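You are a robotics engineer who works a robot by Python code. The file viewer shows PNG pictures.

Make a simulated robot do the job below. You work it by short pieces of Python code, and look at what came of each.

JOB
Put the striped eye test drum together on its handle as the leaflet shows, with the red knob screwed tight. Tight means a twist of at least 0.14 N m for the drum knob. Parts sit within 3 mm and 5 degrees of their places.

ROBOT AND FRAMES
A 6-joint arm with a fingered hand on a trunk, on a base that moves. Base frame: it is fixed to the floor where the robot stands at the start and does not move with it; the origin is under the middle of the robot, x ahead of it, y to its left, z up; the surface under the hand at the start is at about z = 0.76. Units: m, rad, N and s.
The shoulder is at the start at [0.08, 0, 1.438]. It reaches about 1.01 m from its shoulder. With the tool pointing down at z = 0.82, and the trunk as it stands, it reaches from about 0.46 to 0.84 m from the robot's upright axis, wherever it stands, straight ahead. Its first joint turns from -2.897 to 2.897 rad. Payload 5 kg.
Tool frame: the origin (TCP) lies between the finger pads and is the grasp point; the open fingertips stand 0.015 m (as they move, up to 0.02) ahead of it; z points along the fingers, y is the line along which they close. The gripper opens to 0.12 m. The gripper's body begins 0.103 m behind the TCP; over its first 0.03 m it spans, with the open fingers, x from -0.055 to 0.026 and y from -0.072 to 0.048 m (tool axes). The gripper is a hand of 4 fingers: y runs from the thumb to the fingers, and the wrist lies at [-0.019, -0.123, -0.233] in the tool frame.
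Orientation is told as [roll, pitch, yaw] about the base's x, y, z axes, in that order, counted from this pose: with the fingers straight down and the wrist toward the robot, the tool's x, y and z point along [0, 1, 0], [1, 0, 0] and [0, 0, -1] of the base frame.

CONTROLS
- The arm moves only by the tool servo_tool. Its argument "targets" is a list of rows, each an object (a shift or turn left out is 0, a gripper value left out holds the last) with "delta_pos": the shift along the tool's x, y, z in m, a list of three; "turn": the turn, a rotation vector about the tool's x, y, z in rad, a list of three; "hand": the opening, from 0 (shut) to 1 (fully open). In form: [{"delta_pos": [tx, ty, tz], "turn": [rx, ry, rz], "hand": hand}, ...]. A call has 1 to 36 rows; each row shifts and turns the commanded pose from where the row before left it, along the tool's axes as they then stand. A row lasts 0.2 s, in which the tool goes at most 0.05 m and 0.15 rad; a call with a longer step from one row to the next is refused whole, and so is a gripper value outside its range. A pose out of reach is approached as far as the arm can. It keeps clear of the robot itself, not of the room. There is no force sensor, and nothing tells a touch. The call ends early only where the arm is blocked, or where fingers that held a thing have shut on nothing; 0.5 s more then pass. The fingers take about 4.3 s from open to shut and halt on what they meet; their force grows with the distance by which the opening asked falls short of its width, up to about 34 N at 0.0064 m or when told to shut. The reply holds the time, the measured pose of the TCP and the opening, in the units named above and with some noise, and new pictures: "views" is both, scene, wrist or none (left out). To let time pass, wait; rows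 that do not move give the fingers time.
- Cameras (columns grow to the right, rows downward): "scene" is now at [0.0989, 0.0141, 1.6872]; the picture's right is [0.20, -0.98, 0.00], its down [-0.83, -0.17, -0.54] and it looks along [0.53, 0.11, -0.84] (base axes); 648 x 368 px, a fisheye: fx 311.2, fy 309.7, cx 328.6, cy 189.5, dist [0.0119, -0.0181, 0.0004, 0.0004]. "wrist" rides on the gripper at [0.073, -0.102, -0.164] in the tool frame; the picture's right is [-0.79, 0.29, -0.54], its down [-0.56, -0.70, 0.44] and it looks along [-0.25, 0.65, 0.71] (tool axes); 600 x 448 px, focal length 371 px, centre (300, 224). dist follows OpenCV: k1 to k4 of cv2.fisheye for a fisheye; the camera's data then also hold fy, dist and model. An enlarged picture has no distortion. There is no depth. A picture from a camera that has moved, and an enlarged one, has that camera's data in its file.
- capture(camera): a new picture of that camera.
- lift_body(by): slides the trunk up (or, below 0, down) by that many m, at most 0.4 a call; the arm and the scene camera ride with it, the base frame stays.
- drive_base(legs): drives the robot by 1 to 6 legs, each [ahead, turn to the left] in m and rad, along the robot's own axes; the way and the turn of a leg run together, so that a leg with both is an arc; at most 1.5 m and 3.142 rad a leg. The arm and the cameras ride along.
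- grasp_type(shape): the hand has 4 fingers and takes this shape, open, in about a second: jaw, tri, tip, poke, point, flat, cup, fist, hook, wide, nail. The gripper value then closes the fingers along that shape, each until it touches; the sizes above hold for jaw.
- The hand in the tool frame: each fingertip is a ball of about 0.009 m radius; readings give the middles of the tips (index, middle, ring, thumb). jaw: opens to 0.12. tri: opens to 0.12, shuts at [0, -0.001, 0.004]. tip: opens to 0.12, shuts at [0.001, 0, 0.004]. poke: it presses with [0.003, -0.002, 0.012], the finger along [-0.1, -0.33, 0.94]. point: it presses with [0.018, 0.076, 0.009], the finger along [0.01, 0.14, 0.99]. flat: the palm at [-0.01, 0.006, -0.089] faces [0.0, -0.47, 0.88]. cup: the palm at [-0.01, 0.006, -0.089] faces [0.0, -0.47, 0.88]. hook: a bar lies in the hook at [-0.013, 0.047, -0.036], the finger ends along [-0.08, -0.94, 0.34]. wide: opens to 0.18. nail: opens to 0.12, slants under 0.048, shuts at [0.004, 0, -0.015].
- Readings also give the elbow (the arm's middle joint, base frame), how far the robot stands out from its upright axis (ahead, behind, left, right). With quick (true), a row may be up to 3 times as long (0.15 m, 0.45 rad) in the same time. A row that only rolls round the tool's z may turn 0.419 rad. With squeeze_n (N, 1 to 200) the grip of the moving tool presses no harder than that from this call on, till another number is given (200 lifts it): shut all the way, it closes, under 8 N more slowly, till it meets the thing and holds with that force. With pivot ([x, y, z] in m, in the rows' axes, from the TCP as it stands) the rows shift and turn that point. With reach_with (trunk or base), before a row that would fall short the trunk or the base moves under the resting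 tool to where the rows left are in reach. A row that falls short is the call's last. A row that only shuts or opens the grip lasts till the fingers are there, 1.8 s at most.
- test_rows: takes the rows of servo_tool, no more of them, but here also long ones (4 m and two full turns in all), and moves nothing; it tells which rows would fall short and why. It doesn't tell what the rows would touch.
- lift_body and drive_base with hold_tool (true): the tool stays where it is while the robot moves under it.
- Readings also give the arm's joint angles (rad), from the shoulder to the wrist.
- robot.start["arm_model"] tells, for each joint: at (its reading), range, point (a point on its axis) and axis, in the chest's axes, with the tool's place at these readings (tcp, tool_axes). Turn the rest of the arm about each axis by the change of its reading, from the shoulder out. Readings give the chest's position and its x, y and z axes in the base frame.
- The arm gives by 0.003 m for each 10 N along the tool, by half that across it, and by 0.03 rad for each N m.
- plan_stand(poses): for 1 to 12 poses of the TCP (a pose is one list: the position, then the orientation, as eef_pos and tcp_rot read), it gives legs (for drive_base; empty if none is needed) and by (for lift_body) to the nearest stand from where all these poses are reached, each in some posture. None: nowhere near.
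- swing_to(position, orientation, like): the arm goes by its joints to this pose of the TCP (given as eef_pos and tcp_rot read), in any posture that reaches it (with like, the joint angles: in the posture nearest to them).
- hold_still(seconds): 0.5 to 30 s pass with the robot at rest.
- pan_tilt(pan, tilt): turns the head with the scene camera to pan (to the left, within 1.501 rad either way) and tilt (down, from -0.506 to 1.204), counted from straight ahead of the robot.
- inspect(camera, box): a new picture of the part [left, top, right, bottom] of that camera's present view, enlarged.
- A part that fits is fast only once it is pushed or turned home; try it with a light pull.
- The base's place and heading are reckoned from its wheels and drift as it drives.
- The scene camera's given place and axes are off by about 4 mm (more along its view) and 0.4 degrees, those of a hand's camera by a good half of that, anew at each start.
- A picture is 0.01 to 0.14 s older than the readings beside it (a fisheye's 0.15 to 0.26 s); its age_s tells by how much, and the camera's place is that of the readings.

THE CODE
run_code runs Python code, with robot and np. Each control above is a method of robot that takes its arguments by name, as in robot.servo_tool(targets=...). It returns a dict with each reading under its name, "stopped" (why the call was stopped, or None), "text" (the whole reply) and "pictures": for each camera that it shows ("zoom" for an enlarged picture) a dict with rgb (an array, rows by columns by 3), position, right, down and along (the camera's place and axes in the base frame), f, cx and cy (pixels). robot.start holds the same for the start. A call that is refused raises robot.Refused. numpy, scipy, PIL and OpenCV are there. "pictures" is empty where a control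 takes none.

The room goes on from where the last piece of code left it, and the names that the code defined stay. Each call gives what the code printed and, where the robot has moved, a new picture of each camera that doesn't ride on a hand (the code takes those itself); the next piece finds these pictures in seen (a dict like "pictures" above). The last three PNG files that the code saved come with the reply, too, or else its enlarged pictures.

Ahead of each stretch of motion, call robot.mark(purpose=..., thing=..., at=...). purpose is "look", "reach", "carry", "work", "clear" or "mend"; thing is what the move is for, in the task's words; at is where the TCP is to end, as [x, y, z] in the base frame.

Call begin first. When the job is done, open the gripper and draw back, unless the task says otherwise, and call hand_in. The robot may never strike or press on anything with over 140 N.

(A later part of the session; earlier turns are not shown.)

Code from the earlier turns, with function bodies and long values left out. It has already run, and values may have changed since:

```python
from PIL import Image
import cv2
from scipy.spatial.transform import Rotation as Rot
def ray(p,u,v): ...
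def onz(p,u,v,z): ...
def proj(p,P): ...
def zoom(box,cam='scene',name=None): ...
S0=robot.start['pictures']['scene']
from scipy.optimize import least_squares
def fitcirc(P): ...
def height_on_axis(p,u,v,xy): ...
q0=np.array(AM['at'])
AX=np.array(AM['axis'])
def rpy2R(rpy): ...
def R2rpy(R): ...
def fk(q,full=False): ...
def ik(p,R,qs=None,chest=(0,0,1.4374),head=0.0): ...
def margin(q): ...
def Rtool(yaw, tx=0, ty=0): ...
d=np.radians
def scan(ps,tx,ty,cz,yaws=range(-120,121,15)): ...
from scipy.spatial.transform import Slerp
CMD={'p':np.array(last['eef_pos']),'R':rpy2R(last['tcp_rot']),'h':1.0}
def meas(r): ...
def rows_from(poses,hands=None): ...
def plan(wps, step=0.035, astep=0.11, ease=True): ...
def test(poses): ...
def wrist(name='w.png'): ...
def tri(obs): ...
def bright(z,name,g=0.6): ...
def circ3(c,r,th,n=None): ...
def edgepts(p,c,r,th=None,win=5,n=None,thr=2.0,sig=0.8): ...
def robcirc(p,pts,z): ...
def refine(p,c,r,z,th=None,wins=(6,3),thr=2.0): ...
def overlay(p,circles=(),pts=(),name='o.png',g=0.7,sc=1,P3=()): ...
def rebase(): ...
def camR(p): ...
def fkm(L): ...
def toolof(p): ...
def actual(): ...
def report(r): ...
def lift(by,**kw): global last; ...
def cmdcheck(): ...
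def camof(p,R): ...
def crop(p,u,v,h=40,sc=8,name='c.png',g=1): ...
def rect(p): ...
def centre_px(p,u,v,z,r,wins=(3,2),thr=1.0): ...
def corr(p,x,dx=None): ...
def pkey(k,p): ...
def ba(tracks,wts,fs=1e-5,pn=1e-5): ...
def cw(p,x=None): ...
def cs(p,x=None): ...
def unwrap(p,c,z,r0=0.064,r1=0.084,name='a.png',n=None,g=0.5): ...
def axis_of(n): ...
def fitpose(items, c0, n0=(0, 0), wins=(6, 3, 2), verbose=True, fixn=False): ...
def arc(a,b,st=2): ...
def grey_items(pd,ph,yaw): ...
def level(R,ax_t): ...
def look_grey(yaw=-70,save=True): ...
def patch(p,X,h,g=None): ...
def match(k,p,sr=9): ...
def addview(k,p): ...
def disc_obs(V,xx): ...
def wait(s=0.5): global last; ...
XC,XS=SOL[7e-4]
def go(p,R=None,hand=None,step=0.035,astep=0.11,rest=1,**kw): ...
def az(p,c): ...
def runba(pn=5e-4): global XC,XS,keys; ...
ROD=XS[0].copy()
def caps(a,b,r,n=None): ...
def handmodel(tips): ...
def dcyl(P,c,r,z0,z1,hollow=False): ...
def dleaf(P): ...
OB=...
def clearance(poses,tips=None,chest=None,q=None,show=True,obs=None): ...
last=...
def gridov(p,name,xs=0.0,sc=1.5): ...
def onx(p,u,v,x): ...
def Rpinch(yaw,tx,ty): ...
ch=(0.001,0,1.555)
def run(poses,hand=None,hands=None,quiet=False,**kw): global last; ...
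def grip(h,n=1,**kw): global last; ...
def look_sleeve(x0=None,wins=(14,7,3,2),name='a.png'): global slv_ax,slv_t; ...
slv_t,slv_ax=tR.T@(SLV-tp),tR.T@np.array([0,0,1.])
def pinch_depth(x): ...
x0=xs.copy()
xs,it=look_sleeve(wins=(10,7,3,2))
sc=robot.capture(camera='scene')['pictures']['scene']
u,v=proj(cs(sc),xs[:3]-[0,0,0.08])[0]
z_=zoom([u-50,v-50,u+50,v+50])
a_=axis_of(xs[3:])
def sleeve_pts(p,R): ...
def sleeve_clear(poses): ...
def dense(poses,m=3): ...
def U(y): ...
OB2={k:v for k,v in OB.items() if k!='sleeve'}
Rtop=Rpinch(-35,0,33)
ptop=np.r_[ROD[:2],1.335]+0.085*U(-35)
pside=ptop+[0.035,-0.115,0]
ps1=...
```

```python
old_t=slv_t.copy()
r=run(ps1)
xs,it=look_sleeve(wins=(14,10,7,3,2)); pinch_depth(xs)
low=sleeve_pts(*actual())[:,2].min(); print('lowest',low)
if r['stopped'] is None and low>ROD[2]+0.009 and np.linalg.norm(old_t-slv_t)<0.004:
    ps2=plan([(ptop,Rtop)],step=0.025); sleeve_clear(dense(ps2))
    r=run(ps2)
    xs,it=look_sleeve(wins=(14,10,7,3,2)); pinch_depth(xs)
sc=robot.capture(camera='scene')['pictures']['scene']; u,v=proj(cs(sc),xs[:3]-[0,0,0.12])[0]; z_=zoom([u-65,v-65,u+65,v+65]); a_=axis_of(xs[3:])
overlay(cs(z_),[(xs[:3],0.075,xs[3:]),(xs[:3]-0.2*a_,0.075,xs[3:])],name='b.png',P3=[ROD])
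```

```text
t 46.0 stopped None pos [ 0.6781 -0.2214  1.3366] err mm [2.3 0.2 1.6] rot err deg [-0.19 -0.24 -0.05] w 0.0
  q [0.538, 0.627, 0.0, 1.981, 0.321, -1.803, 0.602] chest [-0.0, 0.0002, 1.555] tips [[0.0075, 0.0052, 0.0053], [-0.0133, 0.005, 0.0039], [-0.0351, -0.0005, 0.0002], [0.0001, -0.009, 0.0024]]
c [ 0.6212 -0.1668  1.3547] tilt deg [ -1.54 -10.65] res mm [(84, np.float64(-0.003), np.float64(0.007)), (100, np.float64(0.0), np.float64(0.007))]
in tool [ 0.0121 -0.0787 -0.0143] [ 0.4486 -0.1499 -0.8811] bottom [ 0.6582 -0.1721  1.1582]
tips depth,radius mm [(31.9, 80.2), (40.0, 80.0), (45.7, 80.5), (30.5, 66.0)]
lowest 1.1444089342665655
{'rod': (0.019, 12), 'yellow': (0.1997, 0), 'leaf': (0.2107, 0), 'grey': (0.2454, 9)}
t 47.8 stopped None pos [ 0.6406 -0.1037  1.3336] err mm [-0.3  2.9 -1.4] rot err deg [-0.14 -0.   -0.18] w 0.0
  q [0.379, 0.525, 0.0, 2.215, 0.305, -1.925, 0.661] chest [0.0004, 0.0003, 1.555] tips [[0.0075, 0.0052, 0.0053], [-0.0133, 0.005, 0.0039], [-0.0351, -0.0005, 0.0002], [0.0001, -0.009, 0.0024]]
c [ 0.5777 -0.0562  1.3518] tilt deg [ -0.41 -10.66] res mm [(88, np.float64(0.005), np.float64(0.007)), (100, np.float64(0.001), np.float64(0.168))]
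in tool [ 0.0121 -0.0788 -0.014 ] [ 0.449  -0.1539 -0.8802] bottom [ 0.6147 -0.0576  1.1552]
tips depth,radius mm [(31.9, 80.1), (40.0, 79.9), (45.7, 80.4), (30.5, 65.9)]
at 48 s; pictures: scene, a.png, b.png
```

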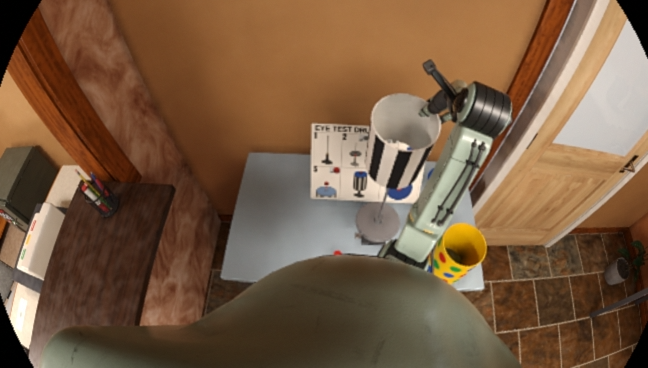

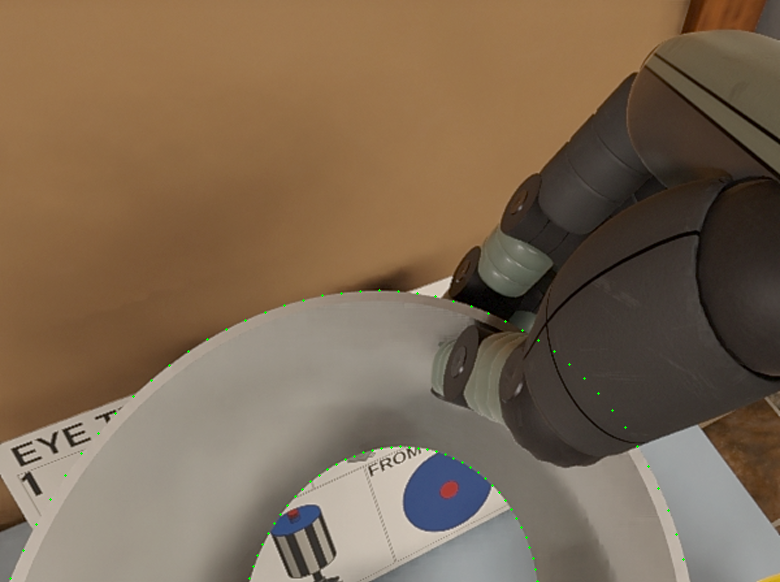

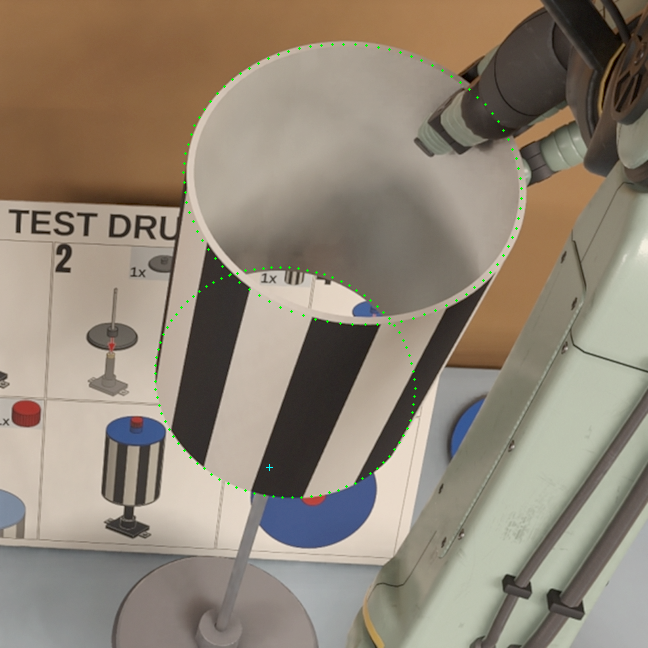

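```python
def level(R,ax_t):
    a=R@ax_t; v=np.cross(a,[0,0,1.]); s=np.linalg.norm(v); return Rot.from_rotvec(v/max(s,1e-9)*np.arcsin(s)).as_matrix()@R
Rl=level(Rtop,slv_ax)
pl=np.r_[ROD[:2],0.920+0.2]-Rl@slv_t; print(pl)
Rm=Slerp([0,1],Rot.from_matrix([Rtop,Rl]))(0.25).as_matrix()
ps3=plan([(ptop+[-0.004,0.002,-0.08],Rm),(pl+[0,0,0.03],Rl),(pl,Rl)],step=0.025)
b,mm,me,_=clearance(ps3+[(pl-[0,0,0.035],Rl)],obs=OB2); sleeve_clear(dense(ps3)); t=test(ps3)
if 'every row is in reach' in t['text'] and b['rod'][0]>0.005 and b['yellow'][0]>0.02:
    r=run(ps3+[ps3[-1]]*2)
    xs,it=look_sleeve(wins=(20,14,10,7,3,2)); pinch_depth(xs)
    sc=robot.capture(camera='scene')['pictures']['scene']; u,v=proj(cs(sc),xs[:3]-[0,0,0.11])[0]; z_=zoom([u-48,v-48,u+48,v+48]); a_=axis_of(xs[3:])
    overlay(cs(z_),[(xs[:3],0.075,xs[3:]),(xs[:3]-0.2*a_,0.075,xs[3:])],name='b.png',P3=[ROD])
```

```text
[ 0.6298 -0.105   1.0902]
margin 0.1 ikerr 0.0 {'rod': (0.016, 'thumb', 12), 'grey': (0.131, 'ring', 12), 'yellow': (0.156, 'ring', 12), 'leaf': (0.195, 'index', 12), 'wall': (0.259, 'index', 0), 'table': (0.266, 'ring', 12)}
{'rod': (0.0277, 3), 'yellow': (0.1384, 29), 'leaf': (0.1416, 35), 'grey': (0.022, 35)}
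every row is in reach
fingertips at the last pose, as now bent (base frame): [[0.638, -0.1, 1.089], [0.627, -0.114, 1.08], [0.61, -0.128, 1.075], [0.623, -0.097, 1.089]]
t 50.8 stopped None pos [ 0.63   -0.1037  1.0904] err mm [0.2 1.2 0.2] rot err deg [-0.26 -0.31  0.28] w 0.0
  q [0.36, 0.201, 0.0, 1.911, 0.23, -1.494, 0.503] chest [0.0001, 0.0002, 1.555] tips [[0.0087, 0.0045, 0.0053], [-0.0133, 0.005, 0.0039], [-0.0359, -0.0002, 0.0001], [0.0022, -0.0094, 0.0028]]
c [ 0.5727 -0.0548  1.1192] tilt deg [-0.73  0.82] res mm [(90, np.float64(-0.002), np.float64(0.077)), (95, np.float64(-0.018), np.float64(0.205))]
in tool [ 0.0142 -0.0785 -0.0124] [ 0.4658 -0.1426 -0.8733] bottom [ 0.5699 -0.0573  0.9192]
tips depth,radius mm [(29.8, 79.6), (38.9, 80.5), (45.4, 82.0), (28.7, 65.7)]
at 51 s; pictures: scene, a.png, b.png
```

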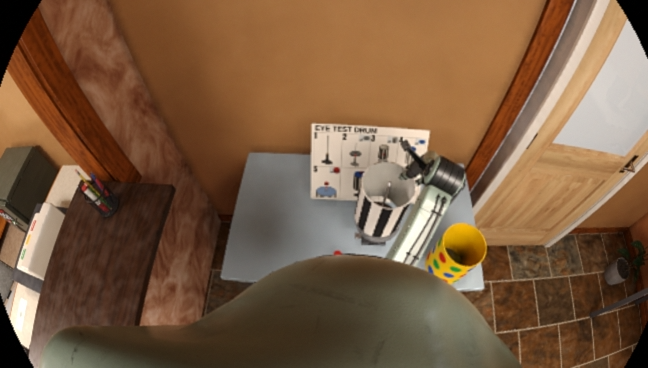

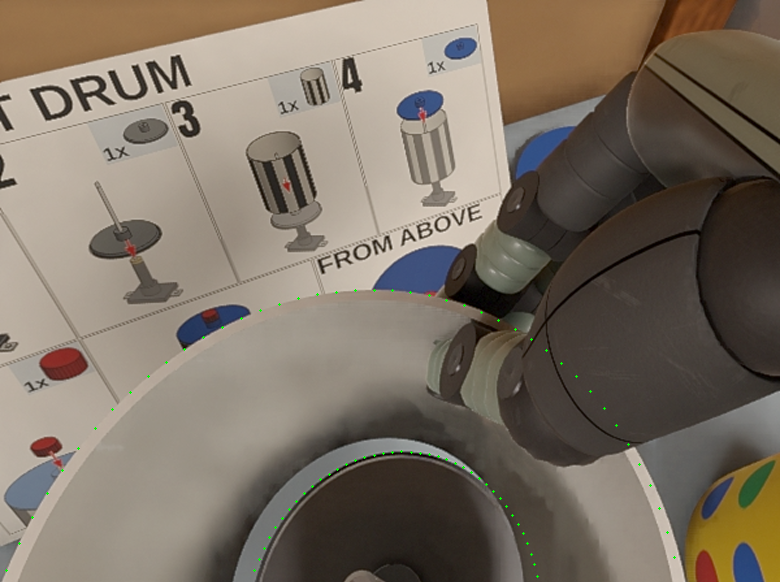

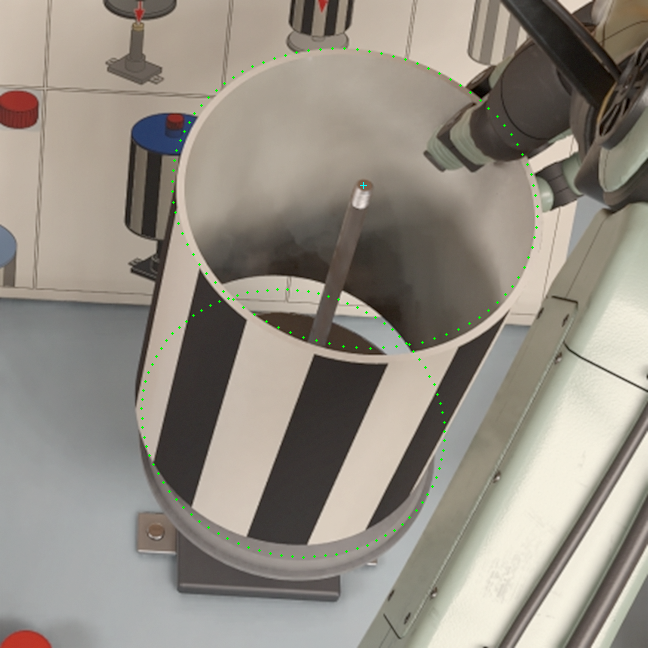

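```python
def sleeve_both(x0,wins=(6,4,3,2),name=('a.png','b.png'),use_wb=True):
    global slv_t,slv_ax
    ws=zoom([10,96,482,448],'wrist'); p=cw(ws); tp,tR=toolof(ws); yaw=np.degrees(np.arctan2(tR[1,1],tR[0,1]))
    if x0 is None:
        a_=tR@slv_ax; x0=np.r_[tp+tR@slv_t,-a_[1],a_[0]]
    z_=zoom([335,155,431,251]); s=cs(z_)
    it=[(p,0,0.075,np.r_[arc(yaw+15,yaw+125,1),arc(yaw-125,yaw-85,1)]),(s,-0.2,0.075,arc(100,250,1)),(s,-0.2,0.0725,arc(-55,25,1)),(s,0,0.075,arc(90,230,1))]
    if use_wb: it.append((p,-0.2,0.0725,arc(yaw-15,yaw+65,1)))
    x=fitpose(it,x0[:3],x0[3:],wins=wins); a_=axis_of(x[3:])
    overlay(p,[(x[:3],0.075,x[3:]),(x[:3]-0.2*a_,0.0725,x[3:])],name=name[0],sc=1.3)
    overlay(s,[(x[:3],0.075,x[3:]),(x[:3]-0.2*a_,0.075,x[3:])],name=name[1],P3=[ROD],sc=1.3)
    slv_t,slv_ax=tR.T@(x[:3]-tp),tR.T@a_; b=x[:3]-0.2*a_; print('in tool',slv_t,slv_ax,'bottom',b,'off mm',((b-ROD)[:2]*1000).round(1))
    return x
s=cs(z_)
bp=[(153,462),(192,504),(249,538),(311,544),(367,529)]
cb=least_squares(lambda c:[np.linalg.norm(onz(s,u,v,0.917)[:2]-c)-0.075 for u,v in bp],ROD[:2]).x
ct=least_squares(lambda c:[np.linalg.norm(onz(s,u,v,1.115)[:2]-c)-0.075 for u,v in ((199,270),(246,320),(314,356),(387,364),(456,347))],ROD[:2]).x
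a_=(ct-cb)/0.2; print(cb,ct)
xs=sleeve_both(np.r_[ct,1.117,-a_[1],a_[0]]); pinch_depth(xs)
```

```text
[ 0.5772 -0.054 ] [ 0.5689 -0.0577]
c [ 0.5688 -0.0579  1.1171] tilt deg [ 1.43 -2.74] res mm [(88, np.float64(-0.09), np.float64(0.09)), (150, np.float64(0.035), np.float64(0.138)), (76, np.float64(-0.01), np.float64(0.056)), (118, np.float64(-0.458), np.float64(0.741)), (80, np.float64(0.191), np.float64(0.195))]
in tool [ 0.0089 -0.0795 -0.0125] [ 0.404  -0.1711 -0.8986] bottom [ 0.5784 -0.0529  0.9174] off mm [7.2 5. ]
tips depth,radius mm [(30.5, 80.3), (38.2, 80.3), (43.0, 81.3), (28.5, 66.2)]
at 51 s; pictures: a.png, b.png
```

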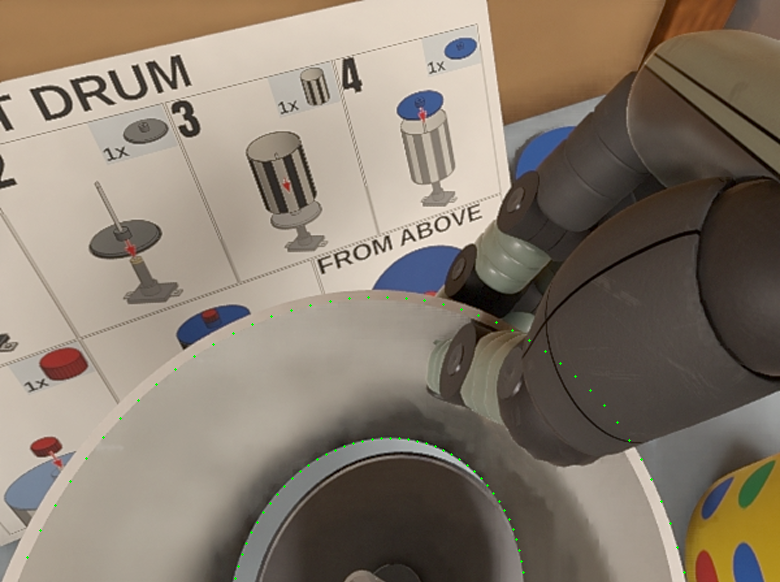

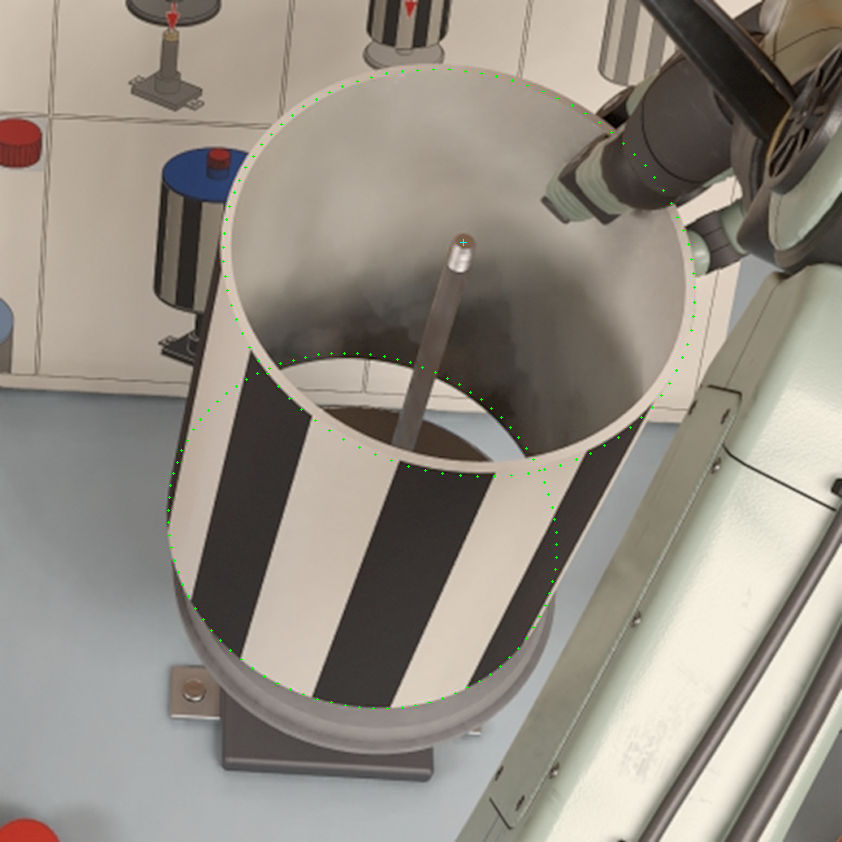

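```python
ws=zoom([10,96,482,448],'wrist'); p=cw(ws); tp,tR=toolof(ws); yaw=np.degrees(np.arctan2(tR[1,1],tR[0,1])); s=cs(z_)
it=[(p,0,0.0725,np.r_[arc(yaw+15,yaw+125,1),arc(yaw-125,yaw-85,1)]),(s,-0.2,0.075,arc(100,250,1)),(s,-0.2,0.0725,arc(-55,25,1)),(p,-0.2,0.0725,arc(yaw-15,yaw+65,1))]
x1=fitpose(it,xs[:3]+[0,0,0.004],xs[3:],wins=(3,3,2))
xs=sleeve_both(x1,wins=(3,2,2))
```

```text
c [ 0.5709 -0.0558  1.1174] tilt deg [ 0.93 -2.2 ] res mm [(89, np.float64(0.024), np.float64(0.058)), (150, np.float64(0.483), np.float64(0.578)), (75, np.float64(0.039), np.float64(0.096)), (80, np.float64(0.016), np.float64(0.096))]
c [ 0.5716 -0.0553  1.1176] tilt deg [ 0.83 -2.03] res mm [(90, np.float64(0.006), np.float64(0.106)), (150, np.float64(0.557), np.float64(0.56)), (75, np.float64(0.023), np.float64(0.026)), (135, np.float64(-0.735), np.float64(0.739)), (80, np.float64(-0.001), np.float64(0.004))]
in tool [ 0.0124 -0.0788 -0.0114] [ 0.4187 -0.1671 -0.8926] bottom [ 0.5787 -0.0524  0.9177] off mm [7.4 5.4]
at 51 s; pictures: a.png, b.png
```

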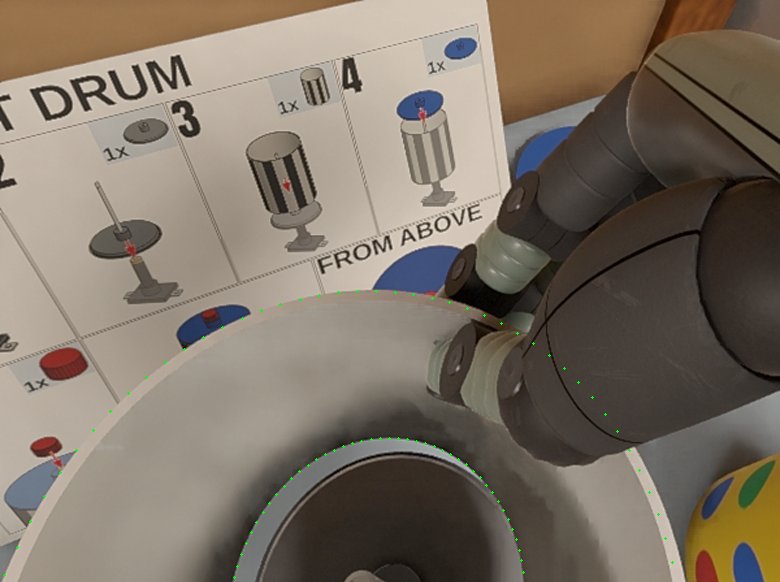

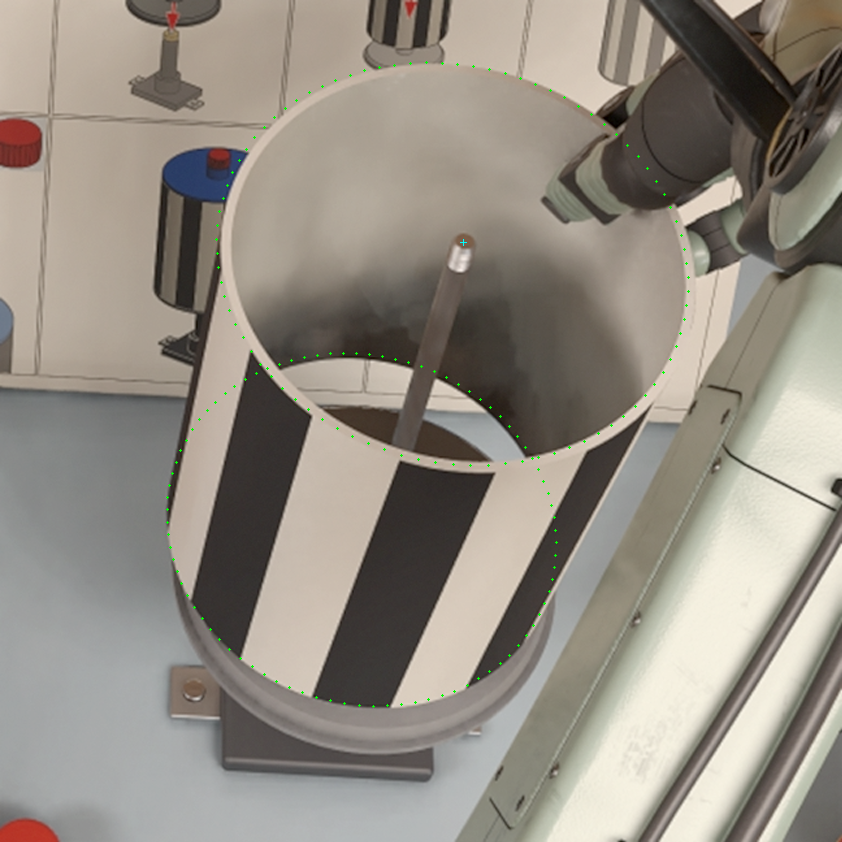

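```python
def apply_corr(pivot,dR,shift):
    return pivot+dR@(CMD['p']-pivot)+shift, dR@CMD['R']
b=xs[:3]-0.2*axis_of(xs[3:])
dR=Rot.from_rotvec(np.radians([-1.0,2.35,0])).as_matrix()
pn,Rn=apply_corr(b,dR,np.array([-0.0072,-0.0052,0.904-b[2]]))
r=go(pn,Rn,step=0.005,rest=3)
xs=sleeve_both(None,wins=(5,3,2),use_wb=False)
```

```text
t 53.1 stopped None pos [ 0.6284 -0.1064  1.0759] err mm [-1.3  0.7  0.8] rot err deg [ 0.04 -0.48  0.3 ] w 0.0
  q [0.353, 0.208, 0.0, 1.874, 0.204, -1.496, 0.496] chest [0.0001, 0.0003, 1.555] tips [[0.0087, 0.0045, 0.0053], [-0.0137, 0.0046, 0.0033], [-0.0358, -0.0007, -0.0008], [0.0016, -0.0095, 0.0023]]
c [ 0.5689 -0.0588  1.111 ] tilt deg [1.55 0.19] res mm [(30, np.float64(-0.386), np.float64(0.711)), (150, np.float64(-0.027), np.float64(0.179)), (73, np.float64(-0.006), np.float64(0.018)), (139, np.float64(-0.058), np.float64(0.352))]
in tool [ 0.0131 -0.0809 -0.0177] [ 0.4014 -0.1524 -0.9031] bottom [ 0.5682 -0.0534  0.9111] off mm [-3.   4.4]
at 53 s; pictures: scene, a.png, b.png
```

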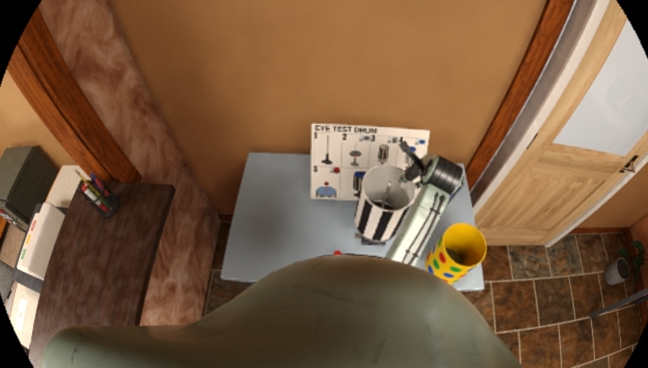

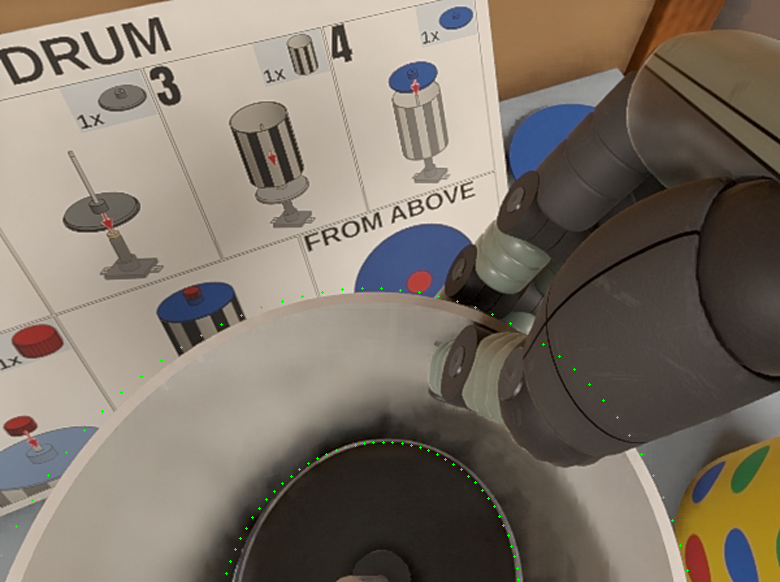

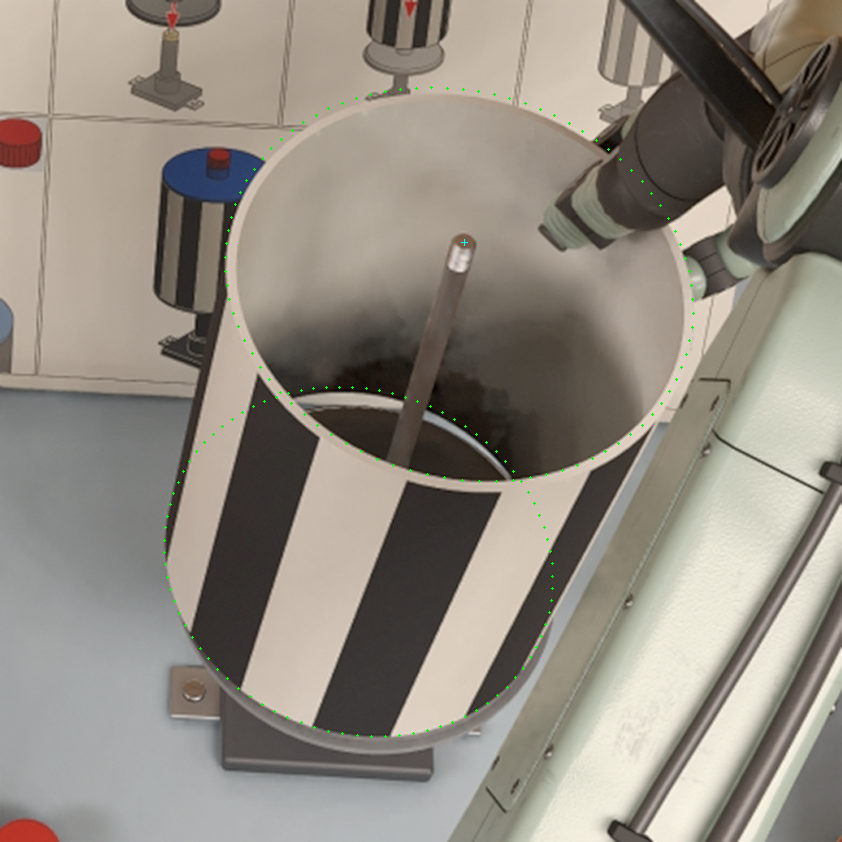

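```python
def foot(zb):
    z_=zoom([345,195,405,255]); s=cs(z_)
    u,v=proj(s,xs[:3]-0.2*axis_of(xs[3:]))[0]; c=onz(s,u,v,zb)[:2]
    for w_ in (8,4,2):
        E=[(np.array([onz(s,u,v,zb)[:2] for u,v in edgepts(s,np.r_[c,zb],r_,th,w_)]),r_) for r_,th in ((0.075,arc(100,250,1)),(0.0725,arc(-45,10,1)))]
        sol=least_squares(lambda y:np.concatenate([np.linalg.norm(P-y,axis=1)-r_ for P,r_ in E if len(P)]),c,loss='cauchy',f_scale=3e-4,x_scale=1e-3); c=sol.x
    print('scene foot off mm',((c-ROD[:2])*1000).round(2),np.median(abs(sol.fun)))
    overlay(s,[(np.r_[c,zb],0.075),(np.r_[ROD[:2],0.8895],0.0753)],name='b.png',sc=1.3); return c
c=foot(0.904)
wb=zoom([130,328,350,448],'wrist'); overlay(cw(wb),[(np.r_[c,0.904],0.0725)],name='a.png',sc=1.5,g=0.45)
```

```text
scene foot off mm [0.07 3.33] 0.00013786407485362473
at 53 s; pictures: b.png, a.png
```

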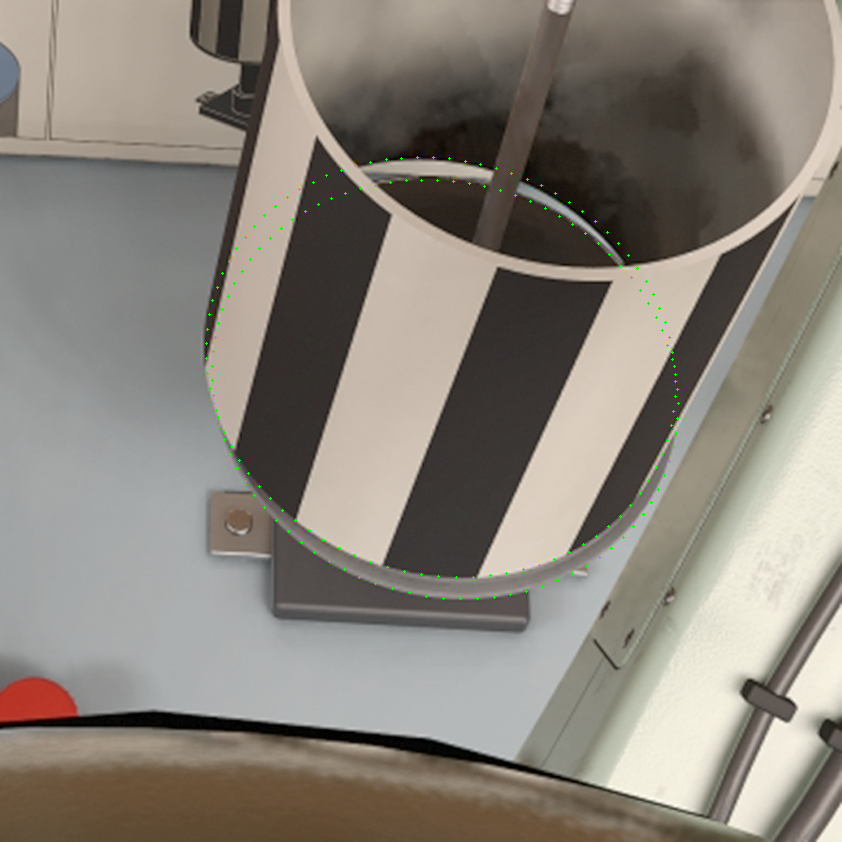

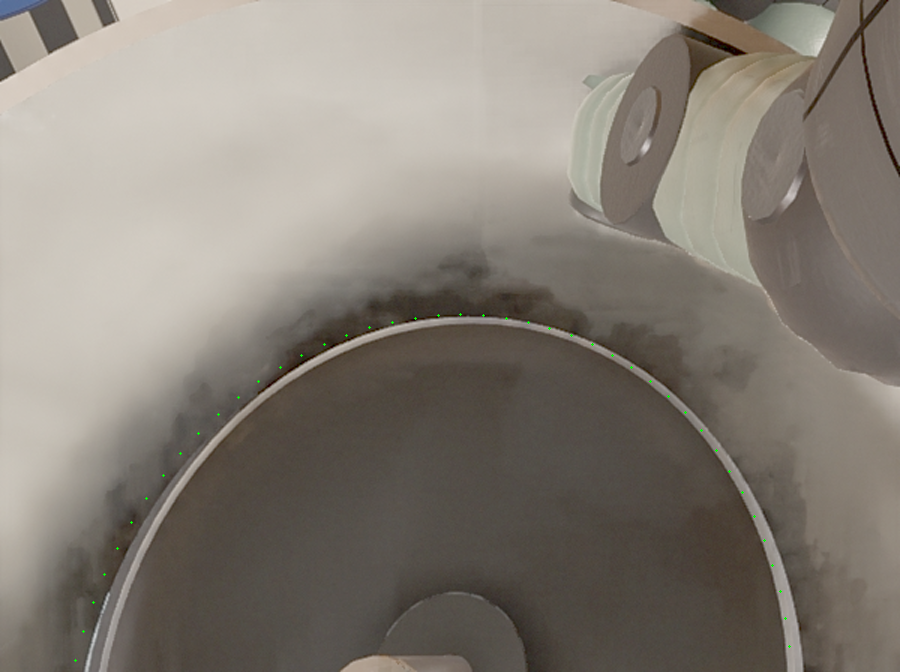

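```python
p0=CMD['p'].copy(); R=CMD['R']; sh=np.array([0,-0.002,0])
ps=[(p0+sh+[0,0,-dz],R) for dz in (0.002,0.005,0.008,0.011,0.0135,0.0135,0.0135)]
r=run(ps)
z_=zoom([335,155,431,251]); s=cs(z_)
overlay(s,[(np.r_[ROD[:2],0.892],0.075),(np.r_[ROD[:2],1.092],0.075)],name='b.png',sc=1.4)
ws=zoom([10,96,482,448],'wrist'); overlay(cw(ws),[(np.r_[ROD[:2],1.092],0.075)],name='a.png',sc=1.4,g=0.45)
```

```text
t 54.9 stopped None pos [ 0.6284 -0.1078  1.0599] err mm [-1.3  1.4 -1.7] rot err deg [ 0.02 -0.1   0.12] w 0.0
  q [0.356, 0.201, 0.0, 1.84, 0.204, -1.461, 0.487] chest [0.0001, 0.0003, 1.555] tips [[0.0087, 0.0045, 0.0053], [-0.0151, 0.0041, 0.0041], [-0.0358, -0.0007, -0.0008], [0.0016, -0.0095, 0.0023]]
at 55 s; pictures: scene, b.png, a.png
```

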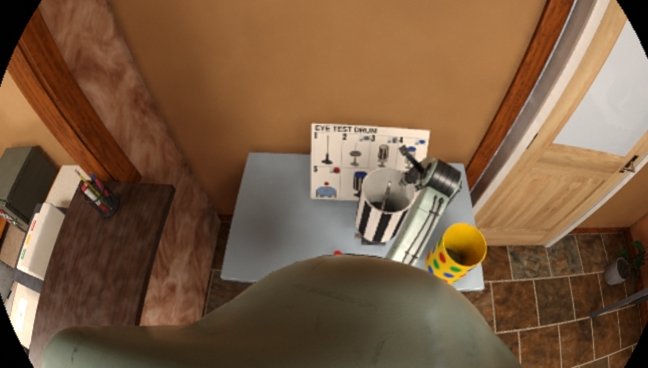

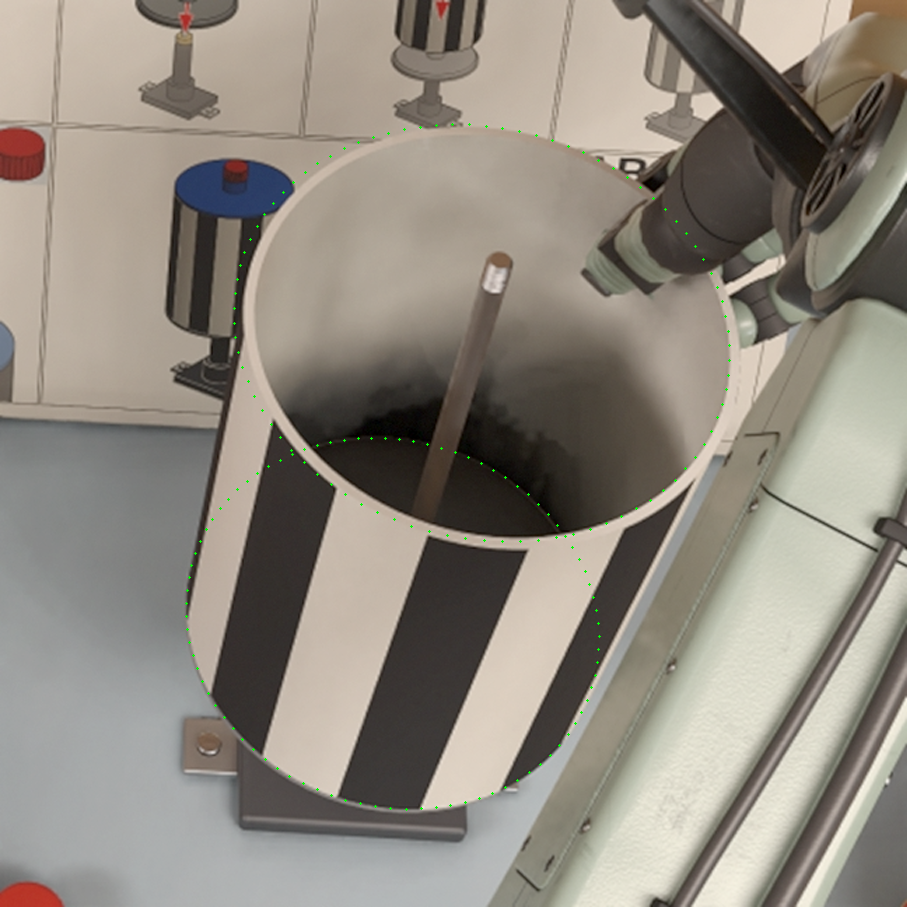

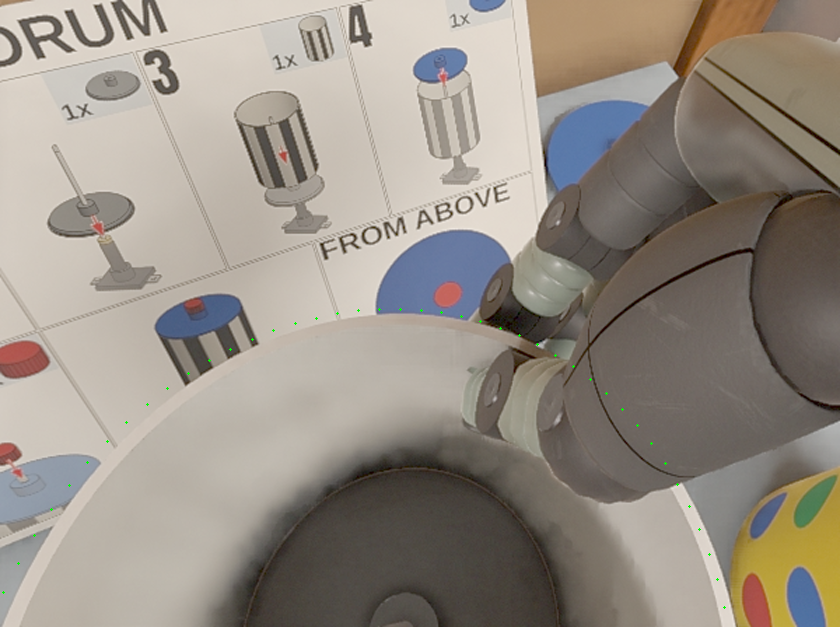

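```python
robot.mark(purpose='clear',thing='striped sleeve',at=[float(x) for x in CMD['p']+[0,-0.03,0.08]])
grip(0.17)
z_=zoom([335,155,431,251]); s=cs(z_)
overlay(s,[(np.r_[ROD[:2],0.892],0.075),(np.r_[ROD[:2],1.092],0.075)],name='b.png',sc=1.4)
BLUE=XS[1].copy(); print(BLUE)
OB3={k:v for k,v in OB2.items() if k!='grey'}; OB3['drum']=lambda P:dcyl(P,ROD,0.0755,0.889,1.093)
OB3['blue']=lambda P:dcyl(P,BLUE,0.0755,0.76,0.773)
tp_=[[0,0.039,0.005],[-0.012,-0.004,-0.055],[-0.033,-0.009,-0.066],[0,-0.04,0.004]]
for ty in (20,28,35):
  for yaw in (-80,-70,-60,-50,-40):
    R=Rpinch(yaw,0,ty); p=BLUE+[0,0,-0.0095]-0.004*R[:,2]
    for cz in np.arange(1.40,1.15,-0.02):
        q,e=ik(p,R,qs=[0.4,0.8,0,0.6,0,-0.8,0.7],chest=(0,0,cz))
        if e<5e-4 and q[3]>0.3:
            b,mm,me,q=clearance([(p,R)],tp_,(0,0,cz),q,False,OB3); print(ty,yaw,round(cz,2),q.round(2),{k:b[k][:2] for k in('drum','yellow','leaf','blue')}); break
```

```text
t 56.5 stopped None pos [ 0.6284 -0.1078  1.0599] err mm [-1.3  1.3 -1.7] rot err deg [ 0.03 -0.11  0.12] w 0.0295
  q [0.356, 0.201, 0.0, 1.838, 0.204, -1.461, 0.487] chest [-0.0002, -0.0007, 1.5552] tips [[0.008, 0.0232, 0.0052], [-0.0142, 0.0238, 0.0063], [-0.0362, 0.0236, 0.0001], [0.0006, -0.025, 0.0027]]
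[ 0.871  -0.3271  0.7932]
20 -80 1.24 [ 0.32  1.06  0.    0.4  -0.53 -0.92  1.4 ] {'drum': (-0.037, 'elbow'), 'yellow': (0.067, 'elbow'), 'leaf': (-0.007, 'cam'), 'blue': (-0.0, 'thumb')}
20 -70 1.26 [ 0.36  1.02  0.    0.42 -0.4  -0.81  1.16] {'drum': (-0.019, 'elbow'), 'yellow': (0.056, 'elbow'), 'leaf': (-0.001, 'cam'), 'blue': (-0.0, 'thumb')}
20 -60 1.26 [ 0.4   1.    0.    0.46 -0.21 -0.77  0.87] {'drum': (-0.0, 'elbow'), 'yellow': (0.039, 'elbow'), 'leaf': (0.014, 'cam'), 'blue': (-0.0, 'thumb')}
20 -50 1.26 [ 0.44  1.04  0.    0.37 -0.01 -0.7   0.56] {'drum': (0.018, 'elbow'), 'yellow': (0.03, 'fore'), 'leaf': (0.031, 'cam'), 'blue': (-0.0, 'thumb')}
20 -40 1.22 [ 0.47  1.05  0.    0.47  0.18 -0.82  0.27] {'drum': (0.035, 'elbow'), 'yellow': (0.001, 'elbow'), 'leaf': (0.048, 'cam'), 'blue': (-0.0, 'thumb')}
28 -80 1.28 [ 0.34  0.94  0.    0.48 -0.51 -0.77  1.47] {'drum': (-0.024, 'elbow'), 'yellow': (0.06, 'fore'), 'leaf': (0.005, 'cam'), 'blue': (-0.0, 'thumb')}
28 -70 1.3 [ 0.39  0.96  0.    0.38 -0.35 -0.6   1.22] {'drum': (-0.004, 'elbow'), 'yellow': (0.045, 'fore'), 'leaf': (0.021, 'cam'), 'blue': (-0.0, 'thumb')}
28 -60 1.28 [ 0.43  0.93  0.    0.51 -0.07 -0.65  0.82] {'drum': (0.017, 'elbow'), 'yellow': (0.017, 'fore'), 'leaf': (0.038, 'cam'), 'blue': (-0.0, 'thumb')}
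28 -50 1.26 [ 0.47  0.96  0.    0.5   0.18 -0.69  0.47] {'drum': (0.036, 'elbow'), 'yellow': (-0.002, 'fore'), 'leaf': (0.055, 'cam'), 'blue': (-0.0, 'thumb')}
28 -40 1.22 [ 0.51  1.02  0.    0.49  0.37 -0.8   0.19] {'drum': (0.054, 'elbow'), 'yellow': (-0.019, 'fore'), 'leaf': (0.072, 'cam'), 'blue': (-0.0, 'thumb')}
35 -80 1.3 [ 0.36  0.86  0.    0.53 -0.5  -0.64  1.54] {'drum': (-0.011, 'elbow'), 'yellow': (0.046, 'fore'), 'leaf': (0.021, 'cam'), 'blue': (-0.0, 'thumb')}
35 -70 1.32 [ 0.41  0.93  0.    0.33 -0.3  -0.43  1.24] {'drum': (0.009, 'elbow'), 'yellow': (0.028, 'fore'), 'leaf': (0.039, 'cam'), 'blue': (-0.0, 'thumb')}
35 -60 1.3 [ 0.46  0.91  0.    0.44  0.1  -0.49  0.73] {'drum': (0.031, 'elbow'), 'yellow': (0.0, 'fore'), 'leaf': (0.057, 'cam'), 'blue': (-0.0, 'thumb')}
35 -50 1.28 [ 0.51  0.99  0.    0.32  0.44 -0.52  0.28] {'drum': (0.05, 'elbow'), 'yellow': (-0.012, 'fore'), 'leaf': (0.075, 'cam'), 'blue': (-0.0, 'thumb')}
35 -40 1.22 [ 0.55  1.02  0.    0.45  0.56 -0.76  0.09] {'drum': (0.068, 'elbow'), 'yellow': (-0.034, 'fore'), 'leaf': (0.089, 'thumb'), 'blue': (-0.0, 'thumb')}
at 57 s; pictures: scene, b.png
```

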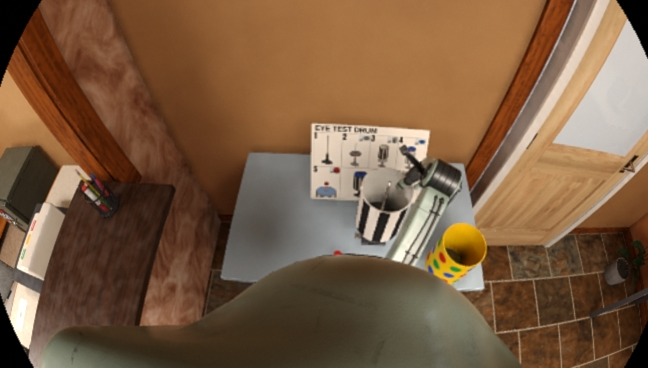

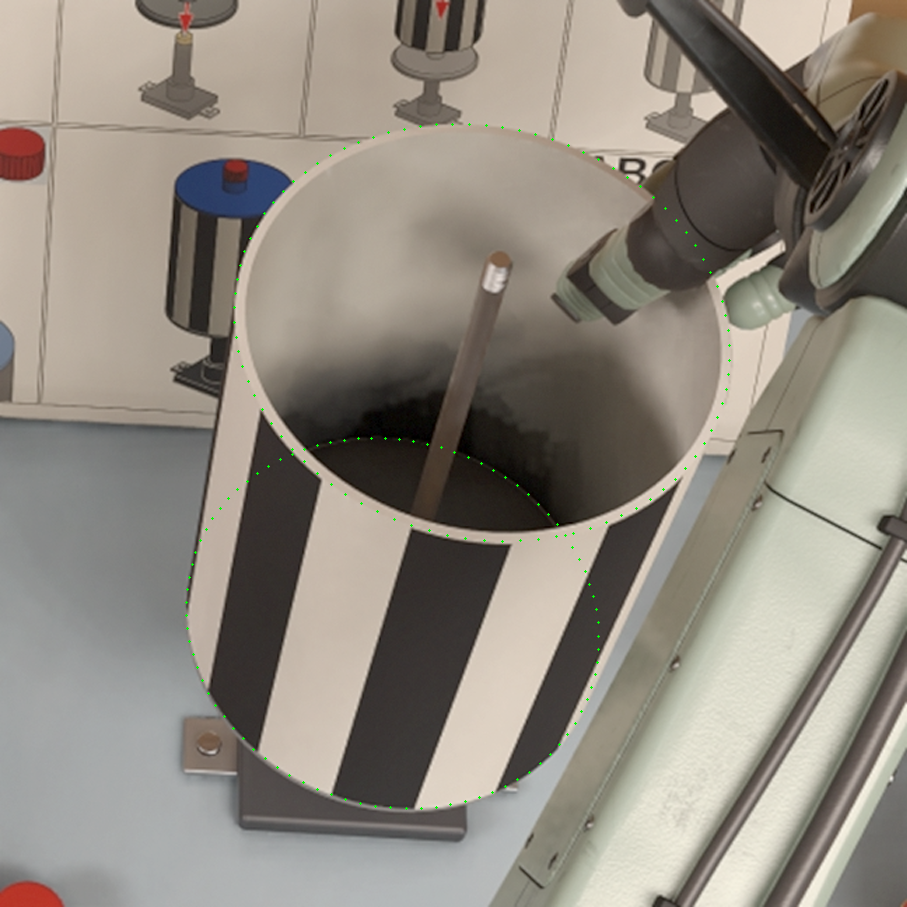

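```python
pts0=fk(q0,True)[2]+robot.start['chest position']; lat=-AX[3]  # to the arm's left
im=cv2.resize((255*(S0['rgb']/255.)**0.6).astype(np.uint8),None,fx=4,fy=4,interpolation=cv2.INTER_CUBIC)
for P in (pts0[3],pts0[4],(pts0[4]+pts0[5])/2,pts0[5],pts0[1]*0.25+pts0[3]*0.75):
    for o in (-0.06,-0.04,0,0.04,0.06):
        u,v=(proj(cs(S0),P+o*lat)[0]+.5)*4; cv2.circle(im,(int(u),int(v)),3,(0,255,255) if o else (255,0,0),-1)
Image.fromarray(im[40:1120,520:1320]).save('a.png')
for ty,yaw in ((20,-50),(0,-25)):
    R=Rpinch(yaw,0,ty); p=BLUE+[0,0,-0.0095]-0.004*R[:,2]
    print(robot.plan_stand(poses=[[float(x) for x in np.r_[p,R2rpy(R)]]])['text'])
for ty in (8,12,16,20,24):
  for yaw in (-55,-50,-45,-40,-35,-30,-25):
    R=Rpinch(yaw,0,ty); p=BLUE+[0,0,-0.0085]-0.004*R[:,2]
    for cz in np.arange(1.32,1.12,-0.01):
        q,e=ik(p,R,qs=[0.4,0.8,0,0.6,0,-0.8,0.7],chest=(0,0,cz))
        if e<5e-4 and q[3]>0.28:
            b,mm,me,q=clearance([(p,R)],tp_,(0,0,cz),q,False,OB3)
            if min(b[k][0] for k in('drum','yellow','leaf'))>0.012: print(ty,yaw,round(cz,2),q.round(2),{k:b[k][:2] for k in('drum','yellow','leaf')})
            break
```

```text
legs: [[0.0, -0.464], [0.1677, 0.0], [0.0, 0.464]]
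by: -0.3
legs: [[0.0, -0.321], [0.2372, 0.0], [0.0, 0.321]]
by: -0.2
8 -35 1.21 [ 0.43  1.18  0.    0.29 -0.   -0.81  0.23] {'drum': (0.013, 'elbow'), 'yellow': (0.035, 'elbow'), 'leaf': (0.02, 'cam')}
8 -30 1.19 [ 0.44  1.17  0.    0.37  0.08 -0.89  0.1 ] {'drum': (0.02, 'elbow'), 'yellow': (0.017, 'elbow'), 'leaf': (0.029, 'cam')}
8 -25 1.18 [ 0.46  1.22  0.    0.3   0.16 -0.87 -0.04] {'drum': (0.027, 'elbow'), 'yellow': (0.018, 'elbow'), 'leaf': (0.038, 'cam')}
12 -40 1.22 [ 0.43  1.11  0.    0.39  0.   -0.83  0.34] {'drum': (0.015, 'elbow'), 'yellow': (0.026, 'elbow'), 'leaf': (0.023, 'cam')}
12 -35 1.21 [ 0.45  1.14  0.    0.36  0.09 -0.83  0.2 ] {'drum': (0.023, 'elbow'), 'yellow': (0.02, 'elbow'), 'leaf': (0.032, 'cam')}
16 -45 1.24 [ 0.43  1.08  0.    0.39 -0.   -0.77  0.44] {'drum': (0.017, 'elbow'), 'yellow': (0.028, 'elbow'), 'leaf': (0.027, 'cam')}
16 -40 1.23 [ 0.45  1.1   0.    0.37  0.1  -0.78  0.3 ] {'drum': (0.025, 'elbow'), 'yellow': (0.022, 'elbow'), 'leaf': (0.036, 'cam')}
20 -50 1.26 [ 0.44  1.04  0.    0.39 -0.01 -0.7   0.56] {'drum': (0.018, 'elbow'), 'yellow': (0.03, 'fore'), 'leaf': (0.031, 'cam')}
20 -45 1.25 [ 0.46  1.06  0.    0.37  0.1  -0.72  0.4 ] {'drum': (0.027, 'elbow'), 'yellow': (0.023, 'fore'), 'leaf': (0.04, 'cam')}
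20 -40 1.24 [ 0.47  1.11  0.    0.3   0.2  -0.71  0.24] {'drum': (0.035, 'elbow'), 'yellow': (0.022, 'fore'), 'leaf': (0.048, 'cam')}
24 -55 1.28 [ 0.44  1.01  0.    0.37 -0.03 -0.63  0.69] {'drum': (0.017, 'elbow'), 'yellow': (0.029, 'fore'), 'leaf': (0.035, 'cam')}
24 -50 1.27 [ 0.46  1.02  0.    0.37  0.09 -0.64  0.51] {'drum': (0.027, 'elbow'), 'yellow': (0.02, 'fore'), 'leaf': (0.043, 'cam')}
24 -45 1.26 [ 0.48  1.07  0.    0.31  0.21 -0.64  0.33] {'drum': (0.036, 'elbow'), 'yellow': (0.017, 'fore'), 'leaf': (0.052, 'cam')}
at 57 s; pictures: scene, a.png
```

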